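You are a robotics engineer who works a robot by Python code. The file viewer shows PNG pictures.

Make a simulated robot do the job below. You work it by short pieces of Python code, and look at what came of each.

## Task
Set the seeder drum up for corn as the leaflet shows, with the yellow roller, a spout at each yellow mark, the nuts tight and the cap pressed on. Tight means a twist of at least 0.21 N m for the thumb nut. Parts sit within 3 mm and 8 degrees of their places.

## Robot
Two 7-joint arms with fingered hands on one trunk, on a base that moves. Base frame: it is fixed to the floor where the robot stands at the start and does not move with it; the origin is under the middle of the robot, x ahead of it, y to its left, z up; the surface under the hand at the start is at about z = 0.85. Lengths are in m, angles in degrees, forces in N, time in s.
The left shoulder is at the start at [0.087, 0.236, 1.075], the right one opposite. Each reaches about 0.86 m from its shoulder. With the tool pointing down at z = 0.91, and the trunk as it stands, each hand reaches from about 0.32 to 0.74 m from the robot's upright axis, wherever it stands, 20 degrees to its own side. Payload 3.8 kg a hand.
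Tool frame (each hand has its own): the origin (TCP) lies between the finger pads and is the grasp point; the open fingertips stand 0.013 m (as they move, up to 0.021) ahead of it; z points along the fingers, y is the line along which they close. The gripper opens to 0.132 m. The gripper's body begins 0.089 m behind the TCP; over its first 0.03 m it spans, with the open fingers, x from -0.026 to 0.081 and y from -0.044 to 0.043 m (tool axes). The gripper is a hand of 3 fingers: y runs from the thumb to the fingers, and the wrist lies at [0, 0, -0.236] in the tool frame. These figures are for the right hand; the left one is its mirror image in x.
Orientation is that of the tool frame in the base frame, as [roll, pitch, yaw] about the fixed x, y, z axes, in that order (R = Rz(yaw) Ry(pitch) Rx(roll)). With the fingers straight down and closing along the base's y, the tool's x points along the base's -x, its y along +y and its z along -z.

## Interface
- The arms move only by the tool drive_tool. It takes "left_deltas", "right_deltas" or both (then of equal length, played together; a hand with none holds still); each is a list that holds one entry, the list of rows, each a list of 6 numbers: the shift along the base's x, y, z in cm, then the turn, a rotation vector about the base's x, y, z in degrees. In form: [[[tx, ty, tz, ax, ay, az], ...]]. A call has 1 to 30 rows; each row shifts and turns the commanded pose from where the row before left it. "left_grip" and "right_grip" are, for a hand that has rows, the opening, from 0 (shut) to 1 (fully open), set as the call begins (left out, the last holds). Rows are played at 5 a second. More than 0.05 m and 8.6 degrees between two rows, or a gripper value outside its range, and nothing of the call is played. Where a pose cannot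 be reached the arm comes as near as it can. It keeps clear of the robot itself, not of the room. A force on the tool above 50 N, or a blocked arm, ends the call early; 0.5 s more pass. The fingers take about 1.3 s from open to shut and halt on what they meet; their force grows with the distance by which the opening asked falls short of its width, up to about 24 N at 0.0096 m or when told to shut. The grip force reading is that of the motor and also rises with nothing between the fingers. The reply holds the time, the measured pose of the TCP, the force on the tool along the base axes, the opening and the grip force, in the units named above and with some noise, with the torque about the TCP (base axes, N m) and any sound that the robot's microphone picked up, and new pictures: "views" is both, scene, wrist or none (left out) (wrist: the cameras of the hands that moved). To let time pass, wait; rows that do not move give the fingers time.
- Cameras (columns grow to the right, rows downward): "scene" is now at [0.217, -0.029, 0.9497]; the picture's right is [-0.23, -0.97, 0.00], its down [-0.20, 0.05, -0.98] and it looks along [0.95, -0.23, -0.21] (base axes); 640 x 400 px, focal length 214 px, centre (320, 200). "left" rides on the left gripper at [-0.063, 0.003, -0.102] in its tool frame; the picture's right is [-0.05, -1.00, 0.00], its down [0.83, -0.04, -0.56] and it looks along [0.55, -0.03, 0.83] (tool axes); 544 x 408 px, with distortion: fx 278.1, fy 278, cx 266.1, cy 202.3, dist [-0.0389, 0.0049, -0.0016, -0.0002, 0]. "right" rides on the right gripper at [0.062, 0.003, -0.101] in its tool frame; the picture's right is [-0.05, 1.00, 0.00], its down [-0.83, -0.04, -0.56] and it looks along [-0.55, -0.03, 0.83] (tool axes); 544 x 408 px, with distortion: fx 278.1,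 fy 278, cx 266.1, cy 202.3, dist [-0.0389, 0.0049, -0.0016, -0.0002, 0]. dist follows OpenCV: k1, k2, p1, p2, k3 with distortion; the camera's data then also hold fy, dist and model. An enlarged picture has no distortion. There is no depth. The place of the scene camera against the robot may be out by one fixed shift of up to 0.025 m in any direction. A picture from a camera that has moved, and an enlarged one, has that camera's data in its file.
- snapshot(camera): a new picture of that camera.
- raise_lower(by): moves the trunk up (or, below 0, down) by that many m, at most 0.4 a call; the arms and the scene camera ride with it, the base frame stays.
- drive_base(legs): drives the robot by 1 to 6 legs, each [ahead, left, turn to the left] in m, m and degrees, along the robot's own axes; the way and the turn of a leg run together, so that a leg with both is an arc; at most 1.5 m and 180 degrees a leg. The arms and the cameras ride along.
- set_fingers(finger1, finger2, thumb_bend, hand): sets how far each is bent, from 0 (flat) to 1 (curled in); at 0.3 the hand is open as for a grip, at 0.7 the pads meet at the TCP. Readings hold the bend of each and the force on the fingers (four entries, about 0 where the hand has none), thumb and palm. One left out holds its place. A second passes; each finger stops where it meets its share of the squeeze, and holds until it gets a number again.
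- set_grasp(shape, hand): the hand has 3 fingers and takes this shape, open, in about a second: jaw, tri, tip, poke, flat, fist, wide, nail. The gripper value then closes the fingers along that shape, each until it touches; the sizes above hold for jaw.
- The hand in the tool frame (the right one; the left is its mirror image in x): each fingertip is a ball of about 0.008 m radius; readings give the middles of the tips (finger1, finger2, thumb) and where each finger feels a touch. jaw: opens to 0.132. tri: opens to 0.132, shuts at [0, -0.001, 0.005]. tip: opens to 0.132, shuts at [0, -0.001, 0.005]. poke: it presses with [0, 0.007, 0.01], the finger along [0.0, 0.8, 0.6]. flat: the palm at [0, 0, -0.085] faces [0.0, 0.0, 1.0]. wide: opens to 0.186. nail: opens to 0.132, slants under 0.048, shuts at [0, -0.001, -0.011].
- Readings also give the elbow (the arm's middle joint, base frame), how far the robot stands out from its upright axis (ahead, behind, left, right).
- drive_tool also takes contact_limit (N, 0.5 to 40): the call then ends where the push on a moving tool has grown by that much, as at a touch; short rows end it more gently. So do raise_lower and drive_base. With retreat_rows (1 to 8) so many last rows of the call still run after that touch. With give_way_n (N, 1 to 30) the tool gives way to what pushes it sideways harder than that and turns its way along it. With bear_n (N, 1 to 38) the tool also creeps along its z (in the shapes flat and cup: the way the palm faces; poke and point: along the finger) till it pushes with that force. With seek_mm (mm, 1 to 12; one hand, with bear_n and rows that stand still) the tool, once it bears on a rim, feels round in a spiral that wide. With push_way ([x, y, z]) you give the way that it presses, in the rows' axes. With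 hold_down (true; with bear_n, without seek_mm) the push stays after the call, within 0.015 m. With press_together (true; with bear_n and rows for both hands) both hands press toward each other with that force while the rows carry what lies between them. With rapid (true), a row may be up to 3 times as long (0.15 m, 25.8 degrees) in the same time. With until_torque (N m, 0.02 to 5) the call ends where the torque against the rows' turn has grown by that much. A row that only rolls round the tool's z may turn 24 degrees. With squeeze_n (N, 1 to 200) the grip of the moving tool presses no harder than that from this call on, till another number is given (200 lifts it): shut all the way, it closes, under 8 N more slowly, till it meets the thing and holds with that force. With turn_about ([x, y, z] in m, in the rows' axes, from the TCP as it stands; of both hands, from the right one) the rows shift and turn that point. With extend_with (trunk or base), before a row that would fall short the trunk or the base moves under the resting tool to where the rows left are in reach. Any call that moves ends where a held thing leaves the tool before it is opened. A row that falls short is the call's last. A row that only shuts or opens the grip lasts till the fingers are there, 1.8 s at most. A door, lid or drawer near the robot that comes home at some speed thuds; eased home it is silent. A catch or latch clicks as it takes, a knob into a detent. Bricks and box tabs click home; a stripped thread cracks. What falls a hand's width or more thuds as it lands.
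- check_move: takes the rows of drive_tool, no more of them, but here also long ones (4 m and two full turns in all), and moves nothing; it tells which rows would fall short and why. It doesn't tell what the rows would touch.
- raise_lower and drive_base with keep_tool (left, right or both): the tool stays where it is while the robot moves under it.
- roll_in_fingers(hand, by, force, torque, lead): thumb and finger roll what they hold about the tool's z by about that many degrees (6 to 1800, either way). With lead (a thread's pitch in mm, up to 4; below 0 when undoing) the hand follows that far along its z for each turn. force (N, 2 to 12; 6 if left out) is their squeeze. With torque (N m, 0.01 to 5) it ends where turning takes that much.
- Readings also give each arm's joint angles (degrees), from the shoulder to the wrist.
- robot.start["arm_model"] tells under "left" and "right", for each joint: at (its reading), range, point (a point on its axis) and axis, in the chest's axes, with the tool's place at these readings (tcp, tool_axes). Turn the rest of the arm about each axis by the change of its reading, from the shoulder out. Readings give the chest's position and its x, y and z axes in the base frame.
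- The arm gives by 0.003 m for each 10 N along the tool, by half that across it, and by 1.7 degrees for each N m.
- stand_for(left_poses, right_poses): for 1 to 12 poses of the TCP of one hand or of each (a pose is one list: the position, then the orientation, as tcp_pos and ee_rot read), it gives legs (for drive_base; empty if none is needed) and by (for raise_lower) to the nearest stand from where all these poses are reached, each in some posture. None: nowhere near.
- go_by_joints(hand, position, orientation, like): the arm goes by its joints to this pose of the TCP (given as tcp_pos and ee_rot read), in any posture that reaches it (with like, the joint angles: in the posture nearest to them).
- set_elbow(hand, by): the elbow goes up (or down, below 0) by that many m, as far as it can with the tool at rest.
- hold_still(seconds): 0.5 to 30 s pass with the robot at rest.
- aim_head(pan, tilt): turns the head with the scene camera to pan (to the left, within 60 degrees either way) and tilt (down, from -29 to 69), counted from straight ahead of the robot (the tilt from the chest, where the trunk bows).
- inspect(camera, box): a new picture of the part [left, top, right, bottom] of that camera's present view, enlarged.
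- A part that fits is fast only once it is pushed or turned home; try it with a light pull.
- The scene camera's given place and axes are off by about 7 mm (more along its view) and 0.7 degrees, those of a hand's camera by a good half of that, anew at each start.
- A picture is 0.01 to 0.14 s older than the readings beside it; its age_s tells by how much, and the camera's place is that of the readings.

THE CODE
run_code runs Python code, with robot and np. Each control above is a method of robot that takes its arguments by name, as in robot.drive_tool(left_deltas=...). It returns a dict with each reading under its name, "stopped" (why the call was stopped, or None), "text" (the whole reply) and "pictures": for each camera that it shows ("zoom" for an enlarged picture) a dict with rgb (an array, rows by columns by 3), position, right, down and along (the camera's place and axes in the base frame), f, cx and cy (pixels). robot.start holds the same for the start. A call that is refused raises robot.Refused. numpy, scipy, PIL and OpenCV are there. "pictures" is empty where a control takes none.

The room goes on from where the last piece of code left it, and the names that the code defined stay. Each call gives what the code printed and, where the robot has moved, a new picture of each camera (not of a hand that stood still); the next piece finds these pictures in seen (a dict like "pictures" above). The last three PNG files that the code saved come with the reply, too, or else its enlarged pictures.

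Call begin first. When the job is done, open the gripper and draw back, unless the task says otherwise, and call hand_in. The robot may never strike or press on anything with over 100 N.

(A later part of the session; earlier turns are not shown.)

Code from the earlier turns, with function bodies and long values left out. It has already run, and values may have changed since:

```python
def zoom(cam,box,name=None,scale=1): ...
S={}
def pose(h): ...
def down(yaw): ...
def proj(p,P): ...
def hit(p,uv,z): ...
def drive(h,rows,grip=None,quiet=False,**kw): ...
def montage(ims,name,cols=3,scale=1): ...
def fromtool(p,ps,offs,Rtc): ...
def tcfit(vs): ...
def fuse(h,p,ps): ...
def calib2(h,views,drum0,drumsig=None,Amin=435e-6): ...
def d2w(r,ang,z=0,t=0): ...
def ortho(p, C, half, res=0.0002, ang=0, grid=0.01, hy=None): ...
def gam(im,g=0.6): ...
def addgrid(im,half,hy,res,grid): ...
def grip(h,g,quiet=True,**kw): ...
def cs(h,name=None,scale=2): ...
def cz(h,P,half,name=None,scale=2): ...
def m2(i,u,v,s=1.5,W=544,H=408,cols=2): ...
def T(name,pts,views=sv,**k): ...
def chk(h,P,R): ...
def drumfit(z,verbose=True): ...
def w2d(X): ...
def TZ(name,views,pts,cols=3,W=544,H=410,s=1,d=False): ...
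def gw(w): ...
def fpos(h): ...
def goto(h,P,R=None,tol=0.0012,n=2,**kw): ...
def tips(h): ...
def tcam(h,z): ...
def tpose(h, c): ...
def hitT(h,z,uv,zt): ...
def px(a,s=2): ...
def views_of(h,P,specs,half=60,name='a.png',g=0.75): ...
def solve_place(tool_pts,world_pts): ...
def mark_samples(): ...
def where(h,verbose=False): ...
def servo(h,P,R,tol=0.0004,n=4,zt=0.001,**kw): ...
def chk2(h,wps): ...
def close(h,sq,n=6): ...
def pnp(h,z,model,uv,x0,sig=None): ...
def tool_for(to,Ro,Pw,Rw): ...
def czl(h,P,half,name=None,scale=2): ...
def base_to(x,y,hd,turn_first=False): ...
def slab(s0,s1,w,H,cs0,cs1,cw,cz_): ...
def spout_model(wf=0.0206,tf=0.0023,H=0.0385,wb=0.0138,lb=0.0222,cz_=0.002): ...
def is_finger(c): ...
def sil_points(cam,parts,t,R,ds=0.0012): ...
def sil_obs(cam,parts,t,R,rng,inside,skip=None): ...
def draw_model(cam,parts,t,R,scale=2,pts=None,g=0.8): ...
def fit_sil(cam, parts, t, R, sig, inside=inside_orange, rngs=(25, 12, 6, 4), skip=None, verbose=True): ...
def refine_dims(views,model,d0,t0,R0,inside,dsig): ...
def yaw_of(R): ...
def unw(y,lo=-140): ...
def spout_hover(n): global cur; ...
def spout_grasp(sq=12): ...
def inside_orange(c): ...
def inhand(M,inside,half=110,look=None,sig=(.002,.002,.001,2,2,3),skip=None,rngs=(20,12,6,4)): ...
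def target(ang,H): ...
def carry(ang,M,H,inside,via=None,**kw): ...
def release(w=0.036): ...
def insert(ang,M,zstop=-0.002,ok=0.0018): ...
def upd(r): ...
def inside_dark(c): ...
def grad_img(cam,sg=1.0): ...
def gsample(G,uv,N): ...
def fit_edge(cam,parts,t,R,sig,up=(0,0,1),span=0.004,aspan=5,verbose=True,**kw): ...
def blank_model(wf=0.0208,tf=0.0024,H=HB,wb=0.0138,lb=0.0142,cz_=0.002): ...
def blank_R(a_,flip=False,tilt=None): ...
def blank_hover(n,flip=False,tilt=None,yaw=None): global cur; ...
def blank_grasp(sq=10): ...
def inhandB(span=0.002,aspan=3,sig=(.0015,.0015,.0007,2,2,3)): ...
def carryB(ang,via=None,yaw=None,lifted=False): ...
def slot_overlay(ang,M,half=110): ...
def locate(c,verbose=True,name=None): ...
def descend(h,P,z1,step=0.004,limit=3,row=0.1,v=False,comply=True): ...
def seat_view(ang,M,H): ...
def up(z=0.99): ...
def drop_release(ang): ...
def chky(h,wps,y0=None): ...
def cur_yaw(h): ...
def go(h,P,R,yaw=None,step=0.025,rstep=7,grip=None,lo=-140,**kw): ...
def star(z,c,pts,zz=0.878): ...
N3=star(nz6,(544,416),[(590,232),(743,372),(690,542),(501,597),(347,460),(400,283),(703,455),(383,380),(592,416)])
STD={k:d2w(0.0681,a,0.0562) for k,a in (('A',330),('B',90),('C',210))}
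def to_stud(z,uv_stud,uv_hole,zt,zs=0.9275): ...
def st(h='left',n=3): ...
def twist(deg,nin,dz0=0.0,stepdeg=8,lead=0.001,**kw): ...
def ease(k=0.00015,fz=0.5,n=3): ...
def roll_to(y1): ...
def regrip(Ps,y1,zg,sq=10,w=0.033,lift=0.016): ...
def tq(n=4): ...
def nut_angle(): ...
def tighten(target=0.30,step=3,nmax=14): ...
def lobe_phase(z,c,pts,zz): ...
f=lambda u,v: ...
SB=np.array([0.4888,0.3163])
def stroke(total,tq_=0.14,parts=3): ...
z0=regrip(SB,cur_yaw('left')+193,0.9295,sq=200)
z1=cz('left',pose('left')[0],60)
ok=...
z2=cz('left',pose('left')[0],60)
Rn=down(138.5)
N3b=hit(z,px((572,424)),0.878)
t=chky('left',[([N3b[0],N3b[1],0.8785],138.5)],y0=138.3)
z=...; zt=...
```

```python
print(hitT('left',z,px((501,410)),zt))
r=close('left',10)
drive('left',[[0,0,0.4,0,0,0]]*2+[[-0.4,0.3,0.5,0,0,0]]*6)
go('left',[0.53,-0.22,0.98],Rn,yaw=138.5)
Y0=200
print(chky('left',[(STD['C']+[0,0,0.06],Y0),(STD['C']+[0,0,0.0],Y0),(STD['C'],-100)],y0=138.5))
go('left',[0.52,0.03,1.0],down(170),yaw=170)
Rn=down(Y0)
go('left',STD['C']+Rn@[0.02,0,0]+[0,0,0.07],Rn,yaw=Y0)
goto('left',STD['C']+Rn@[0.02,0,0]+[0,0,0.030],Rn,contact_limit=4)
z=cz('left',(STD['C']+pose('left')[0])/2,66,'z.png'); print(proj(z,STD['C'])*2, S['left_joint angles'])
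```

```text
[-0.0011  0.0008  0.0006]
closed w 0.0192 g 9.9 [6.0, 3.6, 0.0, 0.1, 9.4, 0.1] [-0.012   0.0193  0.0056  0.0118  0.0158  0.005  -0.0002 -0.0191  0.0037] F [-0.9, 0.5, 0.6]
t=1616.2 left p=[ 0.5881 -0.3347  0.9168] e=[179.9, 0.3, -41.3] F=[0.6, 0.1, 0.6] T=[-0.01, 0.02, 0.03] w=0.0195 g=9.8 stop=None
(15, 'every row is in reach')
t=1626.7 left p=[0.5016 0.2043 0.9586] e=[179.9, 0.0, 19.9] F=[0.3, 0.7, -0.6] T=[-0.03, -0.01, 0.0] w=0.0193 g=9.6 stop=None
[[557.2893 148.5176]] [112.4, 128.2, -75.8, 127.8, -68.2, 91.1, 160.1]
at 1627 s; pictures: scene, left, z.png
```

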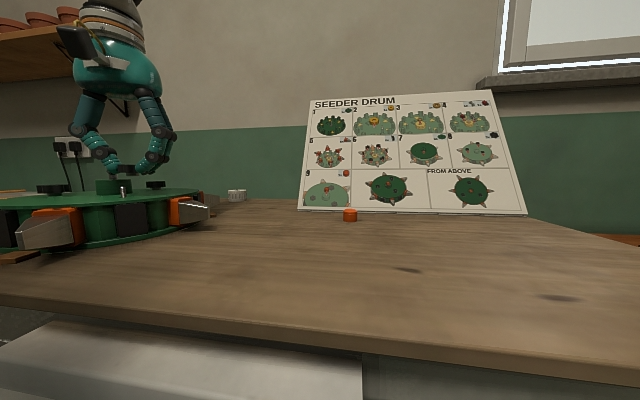

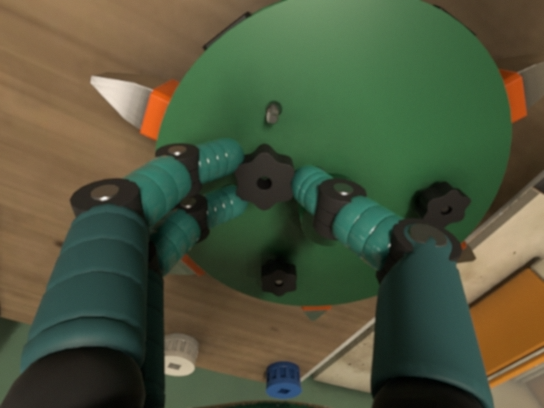

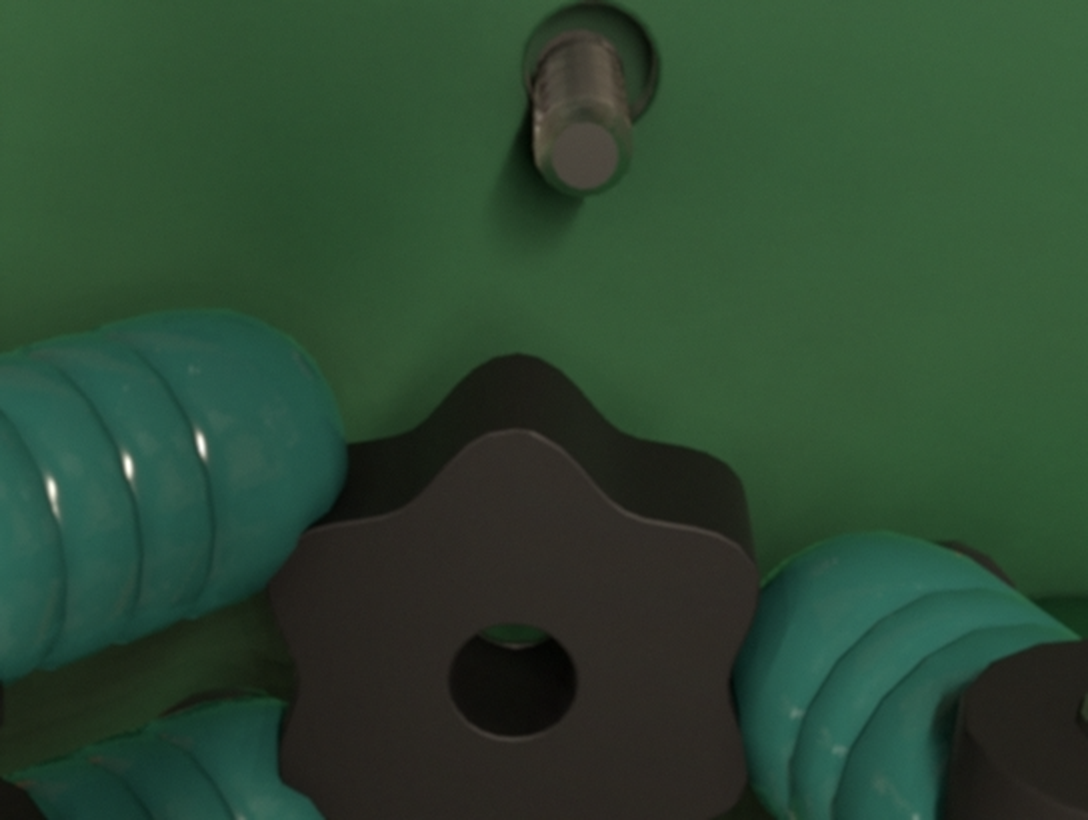

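```python
PsC,nin,d=to_stud(z,(585,156),(513,681),0.0008)
drive('left',[list(np.array([d[0],d[1],0])*100/4)+[0,0,0]]*4+[[0,0,(d[2]+0.004)*100/3,0,0,0]]*3+[[0]*6]*2)
tp=fpos('left'); print('nut now',tp+pose('left')[1]@(nin+[0,0,0.015]))
zs=zoom('scene',[94,165,154,205],'zs.png',2)
```

```text
stud [0.4811 0.1996 0.9275] nut in hand [-0.0008  0.0008  0.0008] shift [-0.0196 -0.0038 -0.0147]
t=1628.6 left p=[0.4843 0.2    0.9491] e=[179.9, 0.0, 19.9] F=[0.0, -0.2, 0.5] T=[-0.01, 0.01, 0.0] w=0.0193 g=10.3 stop=None
nut now [0.4824 0.1992 0.9332]
at 1629 s; pictures: scene, left, zs.png
```

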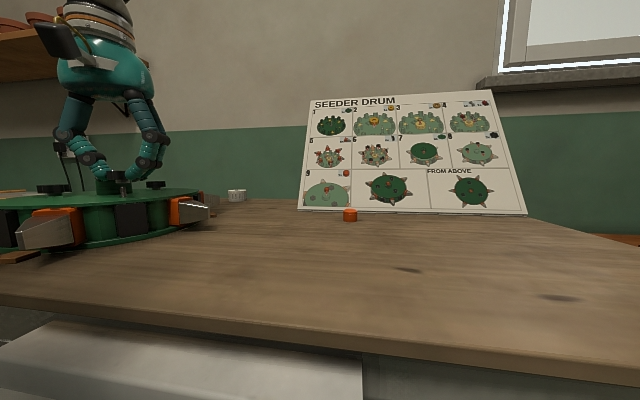

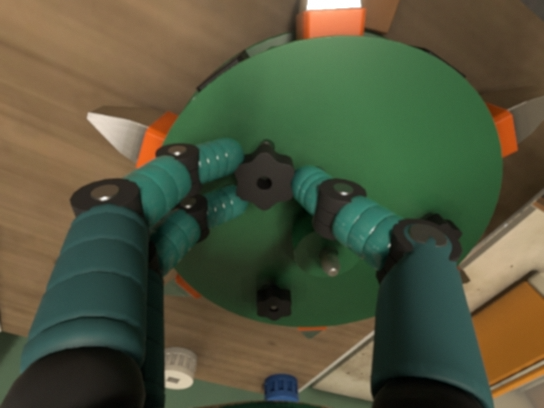

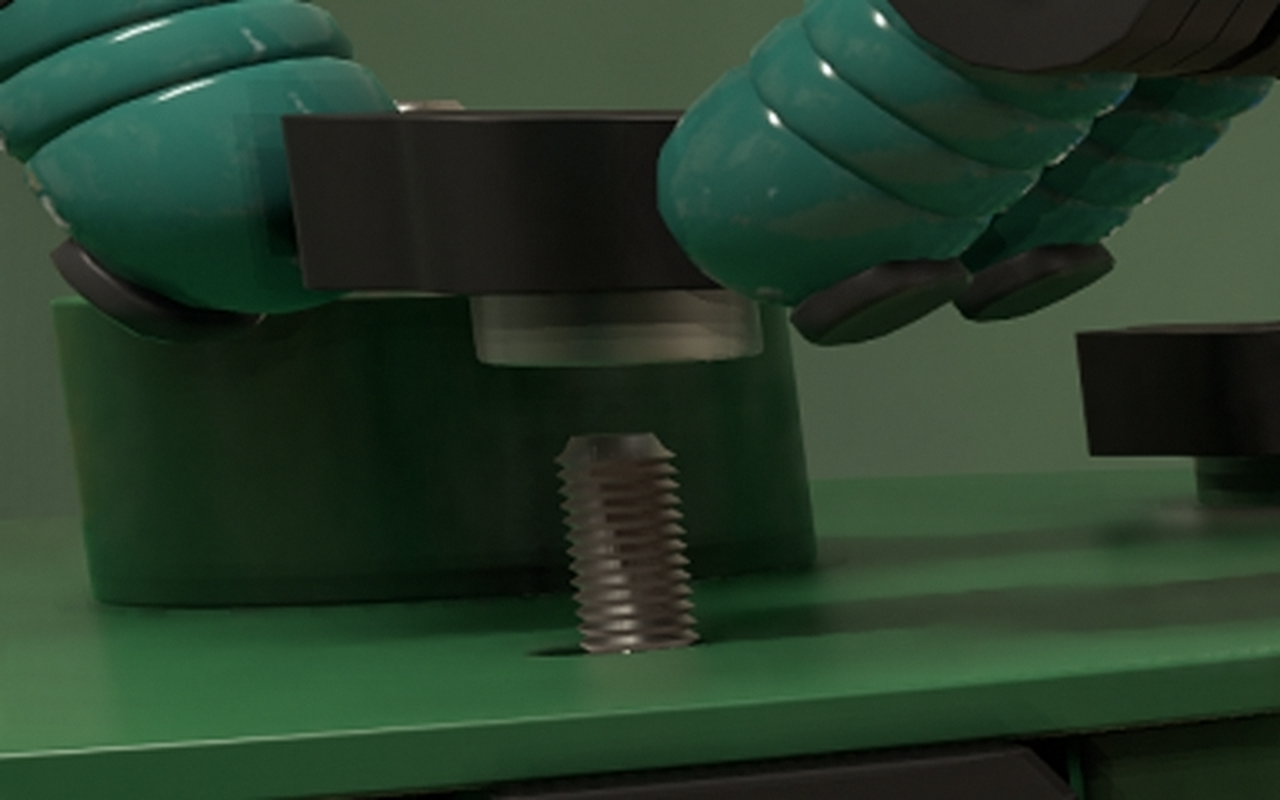

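```python
r=drive('left',[[-0.09,0.04,0,0,0,0]]+[[0]*6]+[[0,0,-0.1,0,0,0]]*17,contact_limit=2.5)
st()
zs=zoom('scene',[94,165,154,205],'zs.png',2)
z=cz('left',pose('left')[0],60,'z.png')
```

```text
t=1631.2 left p=[0.4821 0.2008 0.9434] e=[179.9, 0.0, 19.9] F=[0.0, 0.7, 1.3] T=[0.01, -0.01, 0.03] w=0.0195 g=10.2 stop=stopped in row 10 (left hand): the force on the tool changed by as much as was asked; the commanded pose now lies on the row's line, as far along as the tool got
  p [0.481  0.2017 0.9433] yaw 199.9 F [0.4, 0.41, 1.25] T [0.02, 0.03, 0.02] w 0.0195 [6.8, 4.4, 0.0, 0.0, 10.2, 0.1]
at 1632 s; pictures: scene, left, zs.png, z.png
```

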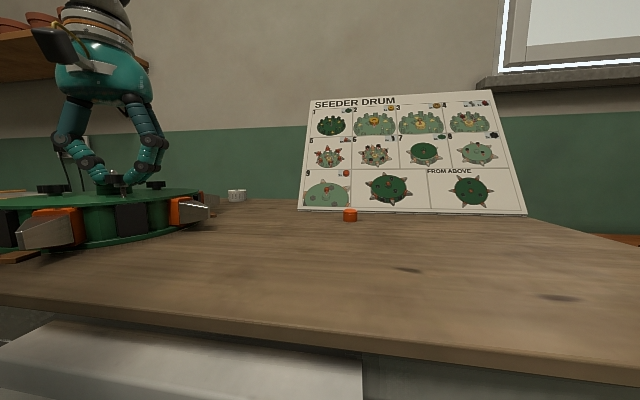

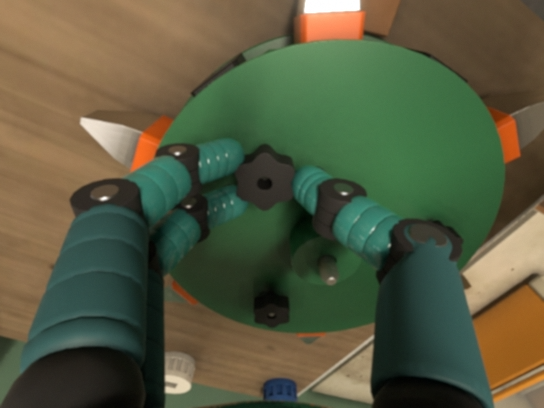

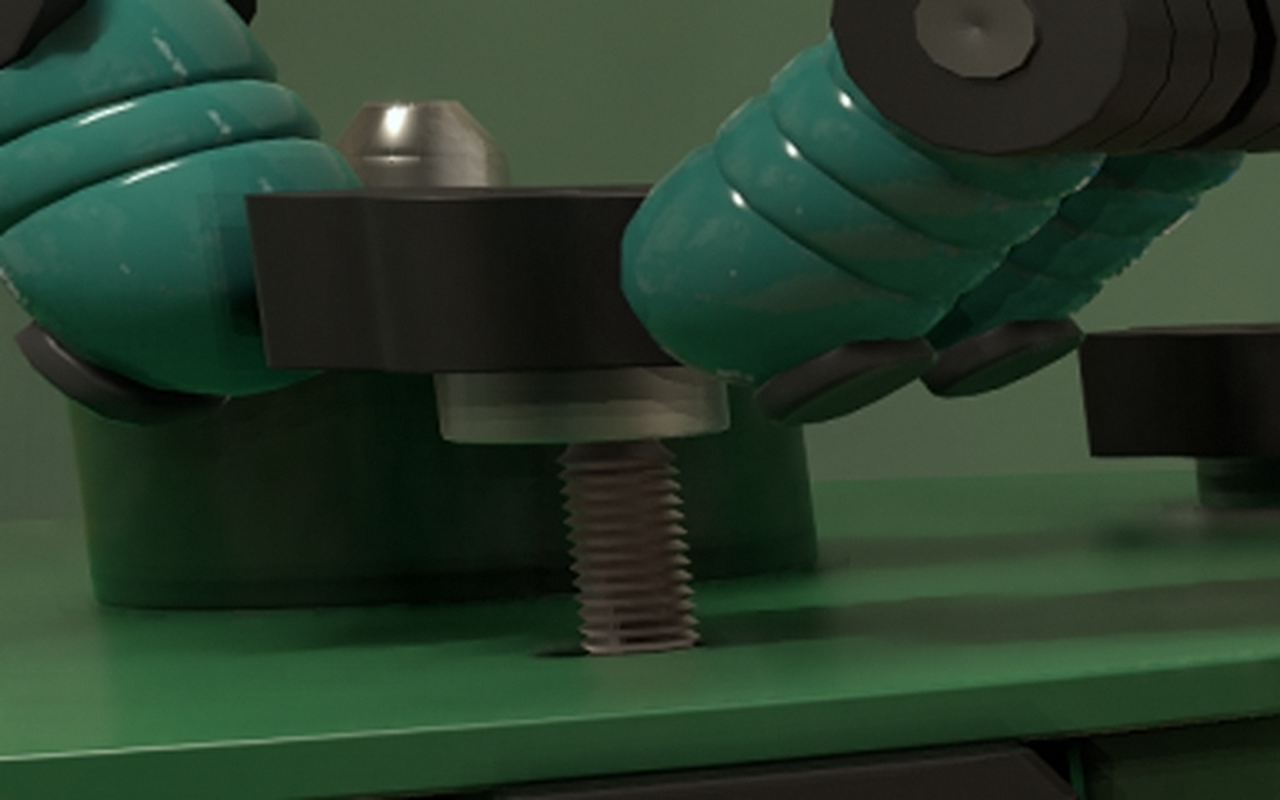

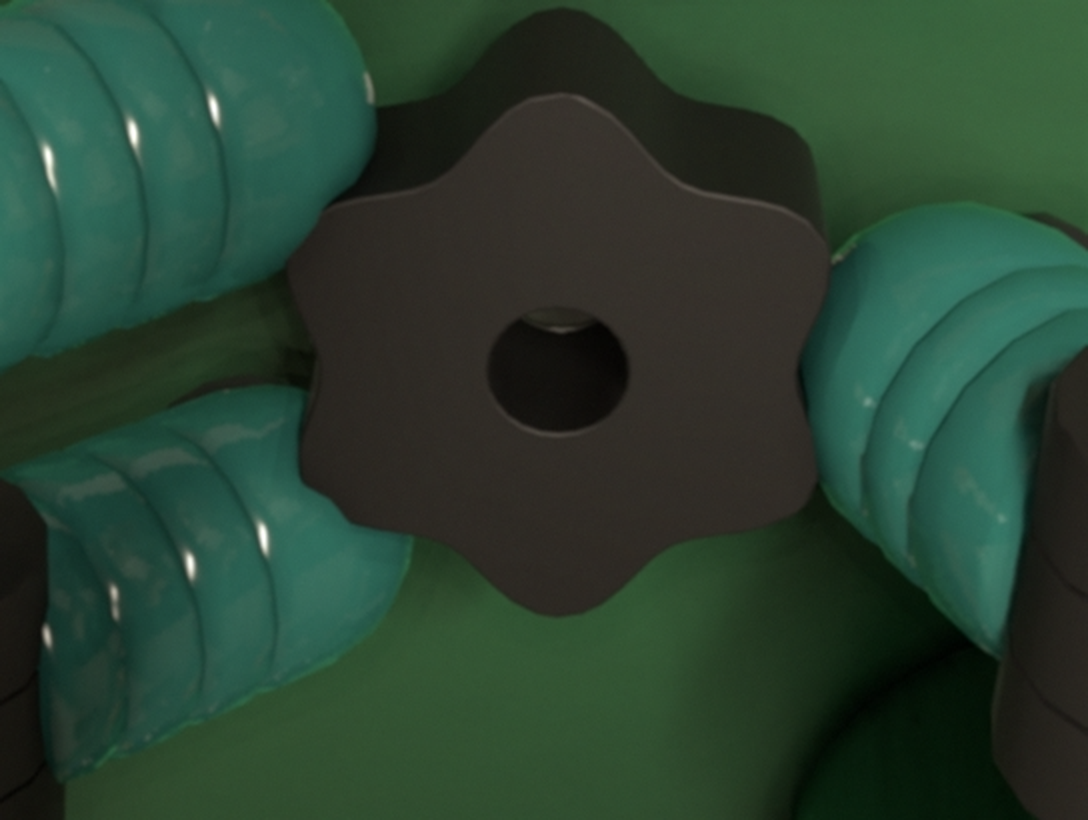

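```python
r=drive('left',[[0,0,0.06,0,0,0]]+[[0.1,-0.11,0,0,0,0]]+[[0]*6]*2)
st()
zs=zoom('scene',[94,165,154,205],'zs.png',2)
```

```text
t=1632.7 left p=[0.4831 0.2002 0.9442] e=[179.9, 0.0, 19.9] F=[-0.9, -0.1, -0.4] T=[0.02, -0.04, -0.04] w=0.0195 g=9.3 stop=None
  p [0.4823 0.1995 0.9441] yaw 199.9 F [0.0, 0.5, 0.06] T [0.03, -0.02, -0.01] w 0.0195 [6.8, 4.4, 0.0, 0.0, 9.9, 0.0]
at 1633 s; pictures: scene, zs.png
```

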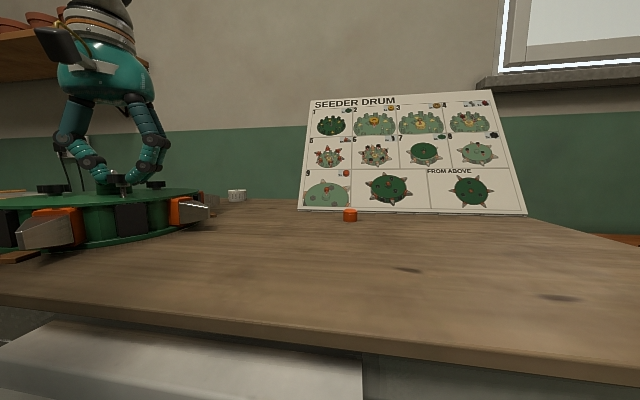

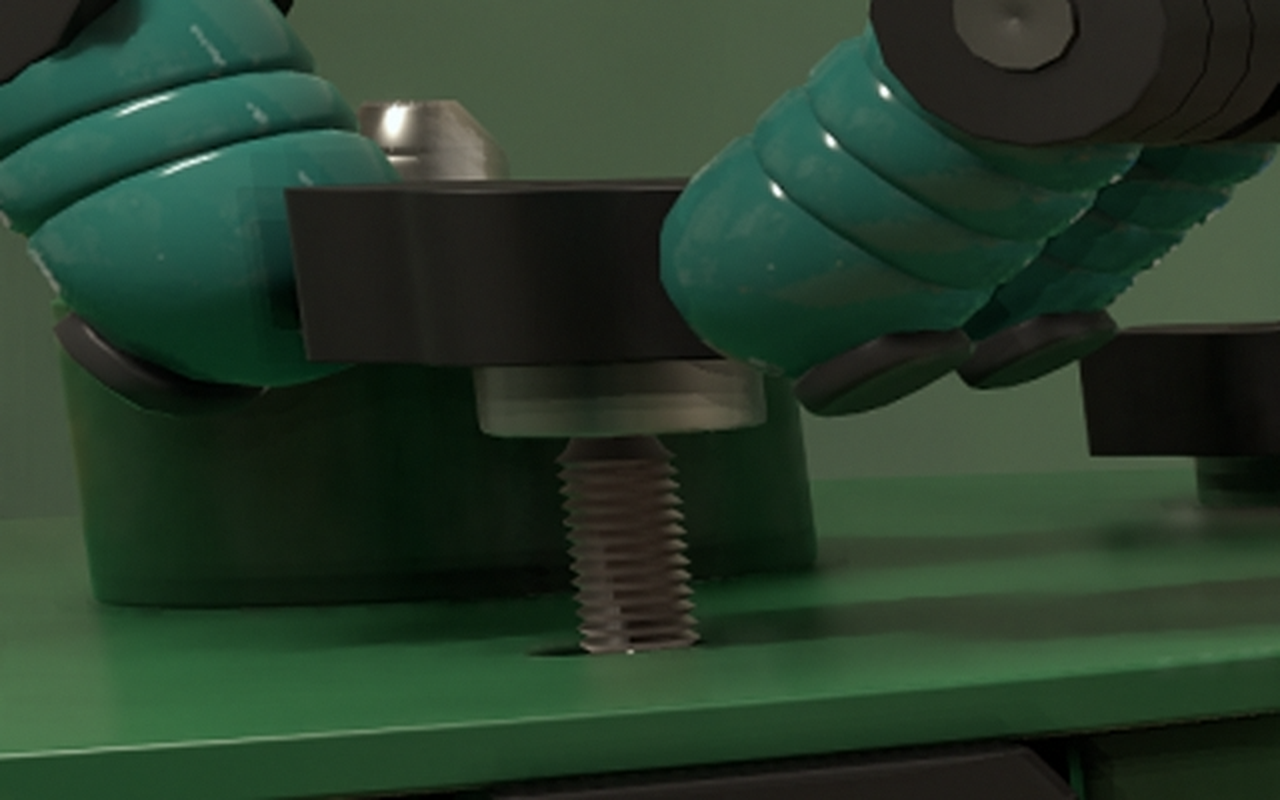

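```python
r=drive('left',[[0,0,-0.1,0,0,0]]*13,contact_limit=2.5)
st()
zs=zoom('scene',[94,165,154,205],'zs.png',2)
```

```text
t=1636.5 left p=[0.4814 0.2001 0.934 ] e=[179.8, 0.0, 19.9] F=[0.9, -0.3, 0.9] T=[0.0, 0.01, -0.01] w=0.0195 g=10.3 stop=stopped in row 13 (left hand): the force on the tool changed by as much as was asked; the commanded pose now lies on the row's line, as far along as the tool got
  p [0.4807 0.2006 0.9335] yaw 199.9 F [1.58, 0.58, 0.21] T [0.01, -0.01, -0.03] w 0.0195 [6.1, 6.1, 0.0, 0.0, 10.1, 0.0]
at 1637 s; pictures: scene, left, zs.png
```

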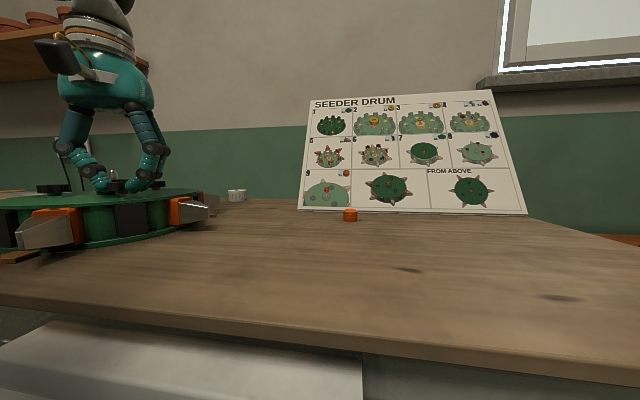

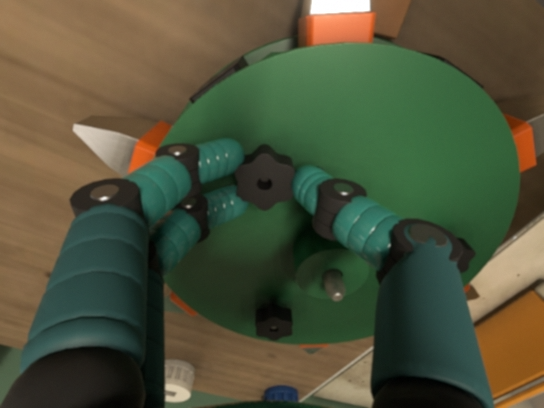

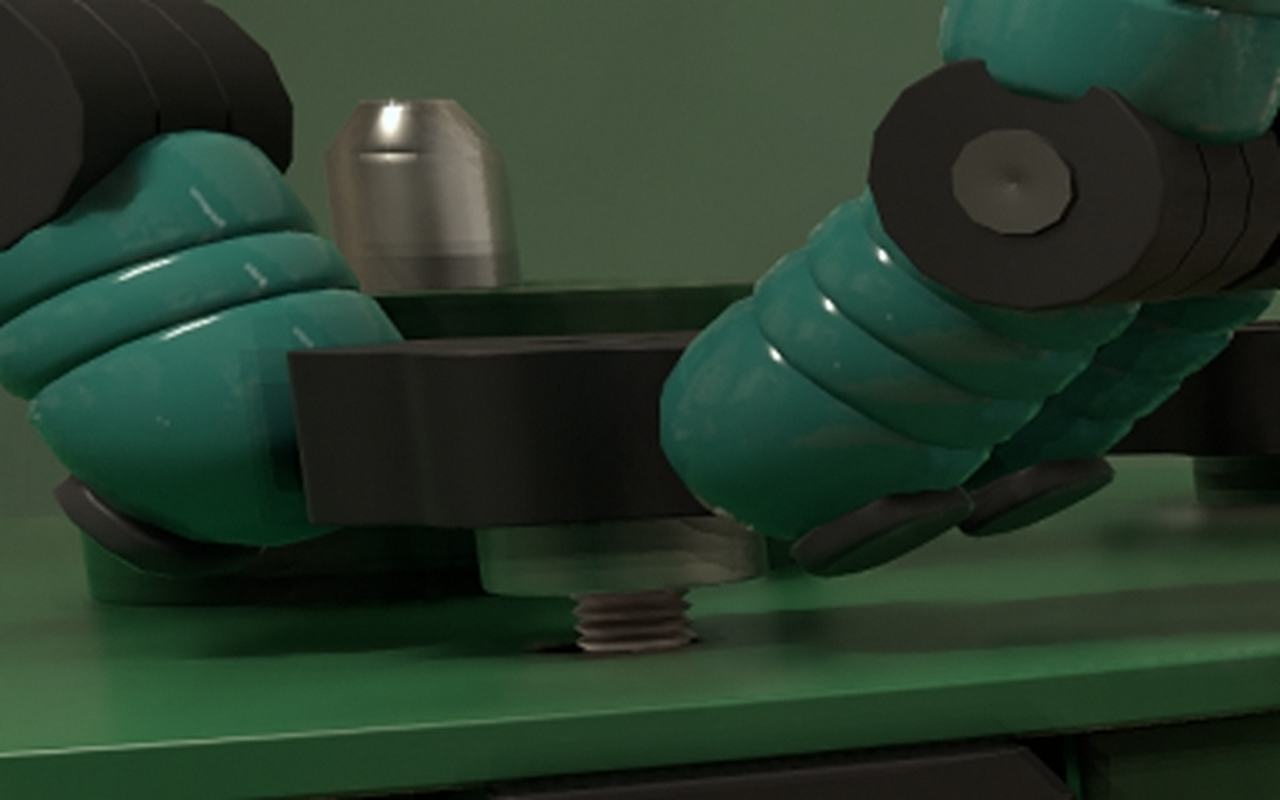

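```python
ease(); drive('left',[[0,0,-0.03,0,0,0]],quiet=True)
SC=np.array([0.4812,0.1990])
s=stroke(300); print(S['left_joint angles'])
ims=[zoom('scene',[94,165,154,205])]
nin=np.array([0.001,0.0005,0])
zt_=0.9328
for k in range(2):
    if s: break
    z=regrip(SC,min(cur_yaw('left')+302,204),zt_,sq=14); st(); s=stroke(300); zt_-=0.0008
    ims.append(zoom('scene',[94,165,154,205]))
z=cz('left',pose('left')[0],60); ims.append(gam(z['rgb'],0.7))
montage(ims,'m.png',2,1.2); print(s)
```

```text
p [0.4809 0.2005 0.9335] yaw 199.9 F [1.12, 0.23, 0.03] T [-0.04, -0.04, -0.01] w 0.0195 [6.5, 5.3, 0.0, 0.0, 10.1, 0.0]
  p [0.4823 0.1987 0.9338] yaw 99.6 F [0.51, -3.72, 0.26] T [-0.02, 0.0, 0.02] w 0.0196 [6.0, 7.1, 0.0, 0.1, 10.1, 0.0]
  p [0.4824 0.1981 0.934 ] yaw 99.9 F [0.7, -1.22, 0.21] T [0.02, 0.03, 0.01] w 0.0196 [6.8, 5.9, 0.1, 0.0, 10.0, 0.0]
  p [0.4797 0.1974 0.933 ] yaw -0.5 F [-4.93, -1.24, 0.14] T [-0.01, 0.02, 0.01] w 0.0196 [5.4, 7.4, 0.0, 0.0, 10.7, 0.0]
  p [0.4796 0.1977 0.9323] yaw -0.4 F [-2.42, -1.08, 1.83] T [0.01, -0.01, -0.01] w 0.0199 [6.3, 6.7, 0.0, 0.0, 10.4, 0.1]
  p [0.4791 0.2    0.9327] yaw -99.9 F [-0.7, 2.55, -2.03] T [0.01, 0.01, 0.04] w 0.0196 [5.9, 6.6, 0.0, 0.0, 9.6, 0.1]
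[130.0, 130.1, -93.6, 134.1, -74.0, 93.1, -135.2]
t=1661.1 left p=[0.4817 0.1988 0.9434] e=[-179.7, 0.0, 21.9] F=[-0.8, 0.2, -0.6] T=[0.02, 0.0, 0.0] w=0.0315 g=0.1 stop=None
t=1664.5 left p=[0.4805 0.199  0.9312] e=[-179.9, 0.1, 22.5] F=[-0.1, 1.0, 0.1] T=[0.0, -0.01, 0.03] w=0.0315 g=0.0 stop=None
closed w 0.0197 g 14.2 [6.9, 6.1, 0.1, 0.0, 13.6, 0.0] [-0.0126  0.0166  0.0048  0.0123  0.018   0.0043  0.0002 -0.0196  0.0045] F [-2.5, 1.0, 0.0]
  p [0.4794 0.1994 0.9313] yaw 202.5 F [-2.56, 0.86, 0.0] T [-0.05, 0.02, -0.02] w 0.0197 [7.0, 6.1, 0.1, 0.0, 13.7, 0.0]
  p [0.4824 0.2002 0.9328] yaw 102.4 F [-0.02, -2.31, -2.57] T [-0.04, 0.02, 0.03] w 0.02 [6.0, 7.1, 0.1, 0.1, 12.0, 0.0]
  p [0.4821 0.2    0.9326] yaw 102.4 F [1.77, -1.13, 0.11] T [0.0, -0.01, 0.04] w 0.0198 [6.1, 6.8, 0.1, 0.0, 13.7, 0.0]
  p [0.4818 0.1973 0.9326] yaw 2.0 F [-2.59, -1.52, -0.15] T [0.0, 0.03, 0.02] w 0.02 [4.9, 7.8, 0.0, 0.0, 12.9, 0.1]
  p [0.4817 0.1973 0.9317] yaw 2.3 F [-1.19, -0.83, -0.18] T [0.0, 0.05, 0.05] w 0.0205 [4.0, 5.6, 0.0, 0.1, 9.1, 0.0]
  p [0.4797 0.1982 0.9321] yaw -97.5 F [-0.73, 2.03, -0.32] T [0.0, -0.03, 0.01] w 0.0197 [6.4, 6.9, 0.0, 0.0, 12.4, 0.0]
t=1691.6 left p=[0.4813 0.1983 0.9418] e=[-179.9, -0.2, 24.1] F=[-0.2, -0.2, -0.8] T=[0.02, -0.01, 0.0] w=0.0326 g=0.1 stop=None
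t=1694.6 left p=[0.4814 0.1978 0.9333] e=[179.8, 0.4, 24.0] F=[0.1, 0.0, 0.4] T=[-0.01, 0.0, 0.01] w=0.0326 g=0.1 stop=None
closed w 0.0219 g 14.1 [6.5, 6.2, 0.1, 0.0, 12.1, 0.0] [-0.0118  0.0157  0.0056  0.012   0.0164  0.0053 -0.0002 -0.0204  0.0034] F [0.4, 0.0, 0.9]
  p [0.4799 0.1992 0.9319] yaw 203.9 F [0.18, -0.52, 0.86] T [0.02, -0.04, 0.01] w 0.0219 [6.5, 6.1, 0.1, 0.0, 12.2, 0.1]
  p [0.4817 0.1998 0.9326] yaw 103.9 F [-2.11, -1.47, -0.21] T [-0.01, 0.03, 0.01] w 0.0218 [6.3, 7.8, 0.1, 0.0, 11.2, 0.0]
  p [0.4827 0.1982 0.9313] yaw 4.0 F [-2.78, -1.33, -0.15] T [0.0, 0.06, 0.01] w 0.0213 [5.5, 7.6, 0.1, 0.1, 13.0, 0.0]
  p [0.4826 0.1982 0.9312] yaw 4.0 F [-2.71, -1.1, 0.07] T [-0.03, -0.02, 0.01] w 0.0217 [5.7, 8.0, 0.1, 0.1, 12.7, 0.0]
  p [0.4801 0.199  0.9315] yaw -96.0 F [-0.49, 0.0, -0.13] T [0.02, 0.01, 0.02] w 0.0217 [5.5, 8.0, 0.1, 0.0, 12.1, 0.0]
None
at 1709 s; pictures: scene, left, m.png
```

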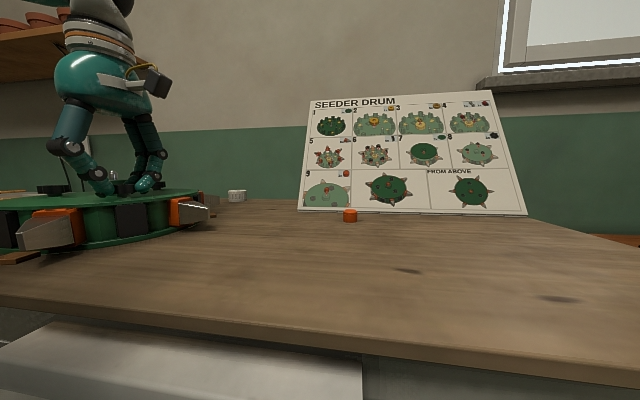

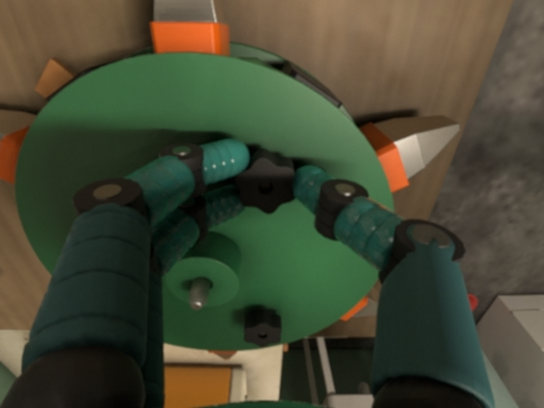

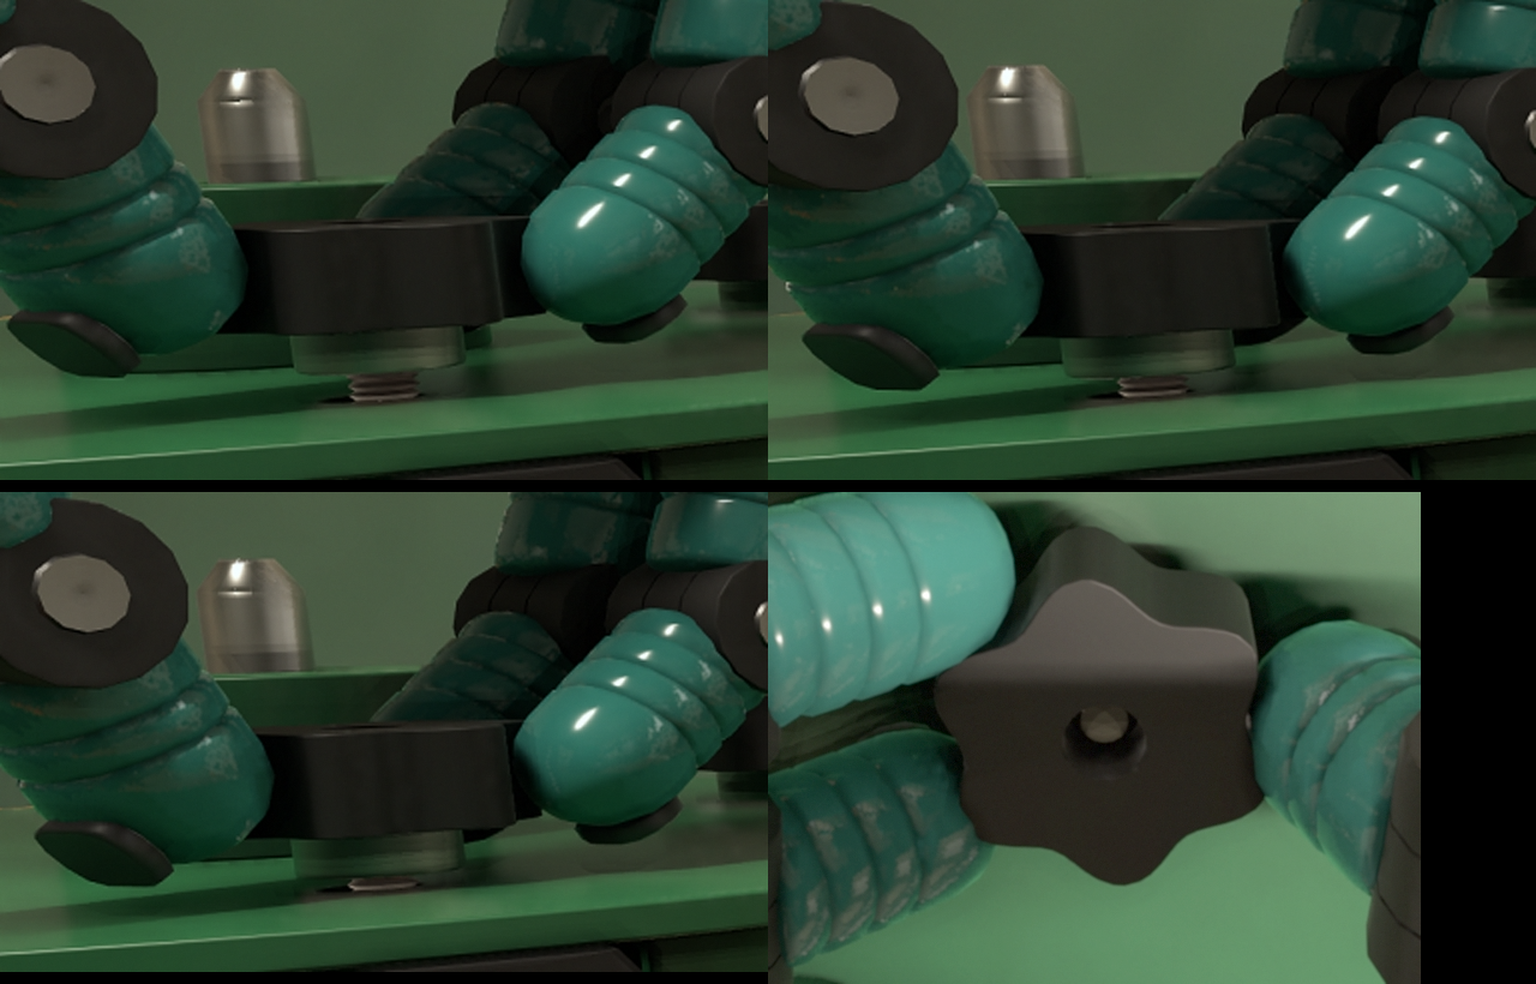

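```python
ims=[]; zt_=0.9310; y=cur_yaw('left')+250
for k in range(4):
    z=regrip(SC,y,zt_,sq=14); st(); s=stroke(y-14,parts=2); zt_=max(zt_-0.0005,0.9298); y=cur_yaw('left')+182
    ims.append(zoom('scene',[94,165,154,205]))
    if s or S['left_wrist_torque'][2]>0.075 and tq(3)[2]>0.065: break
z=cz('left',pose('left')[0],60); ims.append(gam(z['rgb'],0.7))
montage(ims,'m.png',3,0.85); print(s,tq())
```

```text
t=1717.4 left p=[0.4822 0.1995 0.9402] e=[179.8, 0.1, -26.0] F=[0.4, -1.1, 0.4] T=[0.01, 0.05, 0.0] w=0.0335 g=0.0 stop=None
t=1720.5 left p=[0.4849 0.1988 0.9301] e=[-179.8, 0.2, -26.1] F=[0.8, 0.5, 0.0] T=[0.03, 0.03, -0.03] w=0.0335 g=0.0 stop=None
closed w 0.021 g 13.5 [5.8, 4.4, 0.0, 0.0, 11.4, 0.0] [-0.0128  0.019   0.0052  0.0119  0.0165  0.0046 -0.0007 -0.019   0.004 ] F [1.0, 0.2, -0.7]
  p [0.4838 0.2002 0.9295] yaw 153.9 F [1.09, 0.6, 0.09] T [-0.01, 0.01, 0.0] w 0.0209 [6.9, 5.0, 0.0, 0.0, 12.9, 0.1]
  p [0.4837 0.1982 0.9312] yaw 83.8 F [-1.95, -6.05, -0.08] T [-0.01, 0.06, 0.05] w 0.0207 [6.6, 8.5, 0.0, 0.1, 11.6, 0.0]
  p [0.4836 0.1979 0.9311] yaw 83.8 F [-1.79, -3.16, 0.07] T [-0.01, 0.04, 0.01] w 0.021 [7.6, 7.5, 0.0, 0.1, 11.5, 0.0]
  p [0.4809 0.1968 0.9304] yaw 13.7 F [-8.33, -1.88, -1.16] T [-0.02, 0.07, 0.02] w 0.0212 [6.3, 10.1, 0.0, 0.0, 13.2, 0.0]
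t=1738.8 left p=[0.4815 0.1992 0.9404] e=[-179.8, 0.1, 15.7] F=[0.5, 0.3, 0.0] T=[0.01, -0.02, -0.03] w=0.0326 g=0.1 stop=None
t=1741.8 left p=[0.4812 0.1987 0.9312] e=[-179.8, 0.1, 15.6] F=[-0.1, -0.8, -0.4] T=[0.02, 0.0, 0.02] w=0.0326 g=0.0 stop=None
closed w 0.0208 g 14.1 [5.5, 6.6, 0.0, 0.0, 12.3, 0.0] [-0.0118  0.0164  0.0049  0.0112  0.0177  0.0051 -0.0006 -0.0201  0.0041] F [-0.3, 0.3, 0.2]
  p [0.4801 0.1996 0.9312] yaw 195.8 F [-0.92, 0.15, 0.25] T [-0.03, -0.02, 0.04] w 0.0208 [5.5, 6.5, 0.1, 0.0, 12.4, 0.1]
  p [0.4818 0.2009 0.9305] yaw 104.6 F [-0.26, 2.28, -0.03] T [0.01, 0.06, -0.01] w 0.0208 [6.6, 6.8, 0.0, 0.0, 13.0, 0.0]
  p [0.4839 0.1983 0.9308] yaw 13.9 F [-0.69, -0.98, -0.04] T [-0.03, -0.03, 0.01] w 0.0202 [5.3, 7.5, 0.1, 0.1, 12.6, 0.0]
t=1759.8 left p=[0.4809 0.1987 0.9398] e=[-180.0, 0.2, 16.0] F=[0.0, 0.0, -0.2] T=[0.0, -0.02, 0.01] w=0.0315 g=0.1 stop=None
t=1763.0 left p=[0.4815 0.1999 0.9308] e=[179.9, -0.3, 15.6] F=[0.4, -0.1, -0.3] T=[-0.01, -0.02, -0.03] w=0.0315 g=0.0 stop=None
closed w 0.019 g 10.0 [3.5, 5.1, 0.0, 0.0, 9.8, 0.0] [-0.0126  0.0179  0.0049  0.0119  0.0206  0.0059 -0.0007 -0.0194  0.0052] F [-1.2, 0.2, -0.1]
  p [0.4784 0.201  0.9312] yaw 195.7 F [-0.92, 1.01, 0.07] T [0.01, -0.03, 0.01] w 0.019 [3.5, 5.2, 0.0, 0.0, 9.9, 0.0]
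  p [0.4822 0.2022 0.9293] yaw 104.5 F [2.56, 0.57, 0.12] T [-0.01, 0.03, 0.03] w 0.0193 [5.0, 7.8, 0.0, 0.2, 14.6, 0.0]
  p [0.4845 0.1982 0.9293] yaw 13.8 F [2.64, -3.1, 0.07] T [-0.04, -0.04, 0.01] w 0.0193 [5.7, 7.8, 0.0, 0.1, 15.6, 0.0]
t=1781.0 left p=[0.4828 0.1994 0.9386] e=[179.9, -0.2, 15.8] F=[0.0, 1.3, 0.5] T=[-0.01, -0.02, 0.0] w=0.032 g=0.0 stop=None
t=1784.2 left p=[0.4816 0.1986 0.9304] e=[-179.8, 0.4, 15.8] F=[-0.3, -0.1, -0.4] T=[-0.01, 0.0, -0.01] w=0.032 g=0.1 stop=None
closed w 0.0205 g 10.1 [4.1, 4.4, 0.0, 0.1, 10.1, 0.0] [-0.0121  0.0169  0.0051  0.0118  0.0188  0.0049 -0.0001 -0.02    0.0037] F [-0.4, 1.2, 0.0]
  p [0.4802 0.1999 0.93  ] yaw 195.7 F [-0.92, 1.67, -0.24] T [0.02, 0.01, 0.02] w 0.0206 [4.7, 5.5, 0.1, 0.0, 11.9, 0.1]
  p [0.4828 0.1997 0.9299] yaw 105.2 F [-2.25, -0.52, 0.3] T [-0.03, 0.03, 0.06] w 0.0211 [7.1, 9.2, 0.0, 0.1, 11.9, 0.0]
t=1793.6 left p=[0.4833 0.1972 0.93  ] e=[180.0, 0.1, -137.5] F=[-1.8, -0.8, 0.0] T=[0.03, 0.02, 0.11] w=0.0208 g=14.3 stop=stopped in row 9 (left hand): the torque grew by the amount asked; the commanded pose is now the measured one
  p [0.4829 0.198  0.9292] yaw 42.6 F [-0.77, -0.09, 0.03] T [-0.02, 0.01, 0.08] w 0.0207 [7.0, 9.0, 0.0, 0.1, 12.5, 0.0]
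stopped in row 9 (left hand): the torque grew by the amount asked; the commanded pose is now the measured one [-0.01    0.015   0.0925]
at 1796 s; pictures: scene, left, m.png
```

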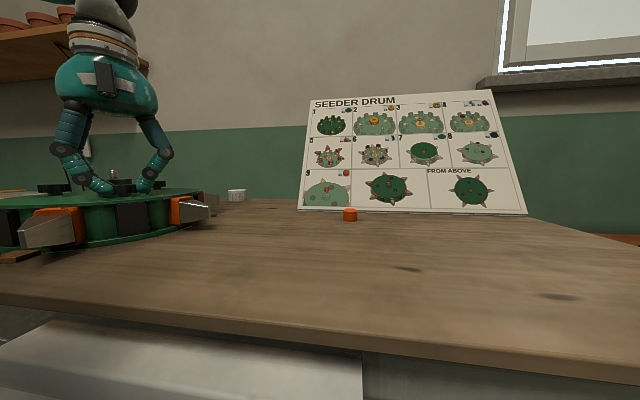

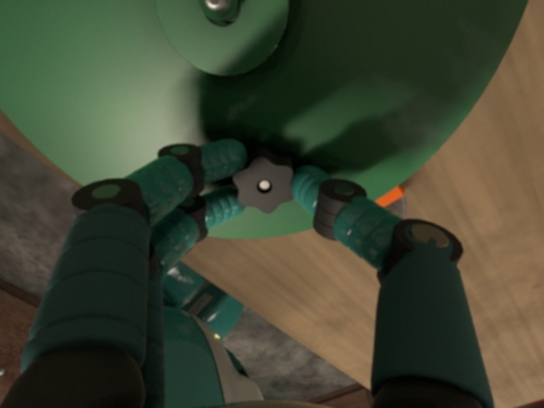

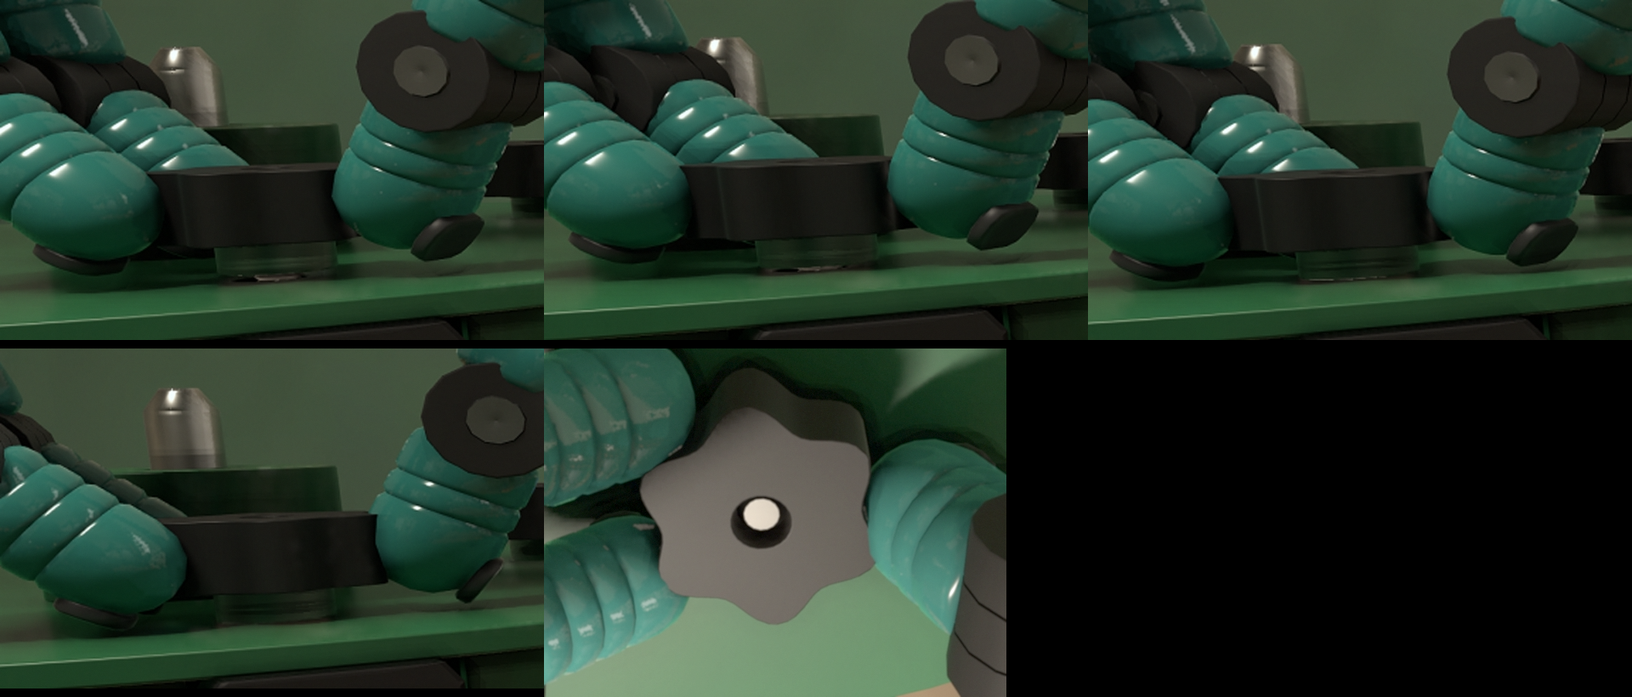

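```python
z0=regrip(SC,cur_yaw('left')+130,0.9295,sq=200); st(n=5); print(tq())
nin=np.array([0.001,0.001,0])
ok=tighten(0.22,8,14)
z1=cz('left',pose('left')[0],60)
if ok: st(); ease(); ok=tighten(0.305,4,12)
z2=cz('left',pose('left')[0],60)
montage([gam(o['rgb'],0.7) for o in (z0,z1,z2)],'m.png',3); print(ok,tq(6))
```

```text
t=1802.1 left p=[0.4816 0.1989 0.9386] e=[180.0, 0.1, -7.5] F=[0.1, 0.9, 0.6] T=[-0.04, 0.02, -0.01] w=0.0323 g=0.0 stop=None
t=1805.2 left p=[0.482  0.2003 0.9297] e=[-179.9, 0.1, -7.7] F=[1.0, 0.5, -0.8] T=[-0.03, 0.02, 0.01] w=0.0323 g=0.1 stop=None
closed w 0.0212 g 16.2 [6.4, 8.4, 0.1, 0.0, 15.9, 0.1] [-0.0122  0.0155  0.0049  0.0121  0.0182  0.0048  0.0003 -0.0196  0.0038] F [-1.6, 2.0, 0.2]
  p [0.4798 0.2001 0.9284] yaw 172.3 F [-0.1, 1.38, -0.06] T [-0.03, -0.01, 0.01] w 0.0212 [6.4, 8.3, 0.0, 0.1, 16.1, 0.0]
[-0.005   0.0025  0.0225]
  yaw 164.7 T [0.017 0.003 0.143] F [-0.6, 2.6, -0.3] w 0.0208 [8.4, 12.6, 0.1, 0.1, 21.5, 0.0]
  yaw 157.1 T [ 0.027 -0.01   0.223] F [1.8, 2.2, -2.6] w 0.0209 [8.6, 12.8, 0.0, 0.1, 21.7, 0.0]
  p [0.4807 0.2006 0.9287] yaw 157.1 F [1.49, 2.31, -2.1] T [-0.01, -0.01, 0.25] w 0.0209 [8.6, 12.8, 0.1, 0.0, 21.8, 0.1]
  p [0.4809 0.2008 0.9288] yaw 157.1 F [0.08, 0.48, -2.72] T [-0.02, 0.0, 0.24] w 0.0208 [9.6, 13.4, 0.0, 0.0, 20.4, 0.0]
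  yaw 153.0 T [-0.007  0.01   0.247] F [0.0, -2.7, -2.6] w 0.0208 [9.7, 15.4, 0.1, 0.0, 20.1, 0.1]
  yaw 148.9 T [-0.007  0.01   0.273] F [-0.4, 0.2, -2.3] w 0.0208 [9.9, 14.4, 0.1, 0.1, 20.7, 0.1]
  yaw 145.0 T [-0.033  0.01   0.273] F [2.1, -0.2, 0.0] w 0.0208 [9.1, 14.6, 0.0, 0.0, 21.7, 0.0]
  yaw 141.0 T [-0.02  -0.017  0.293] F [-1.2, -0.8, 0.1] w 0.0206 [10.0, 14.5, 0.1, 0.0, 21.1, 0.0]
  yaw 137.1 T [-0.01   0.     0.297] F [1.4, -0.1, 1.1] w 0.0203 [8.6, 14.3, 0.0, 0.1, 21.2, 0.1]
  yaw 133.3 T [0.013 0.    0.297] F [0.1, -0.9, -0.4] w 0.0203 [9.9, 14.3, 0.0, 0.0, 20.8, 0.0]
  yaw 129.0 T [ 0.    -0.023  0.323] F [3.0, -0.1, -0.8] w 0.0203 [8.8, 14.7, 0.0, 0.0, 21.7, 0.0]
True [ 0.0017 -0.03    0.32  ]
at 1827 s; pictures: scene, left, m.png
```

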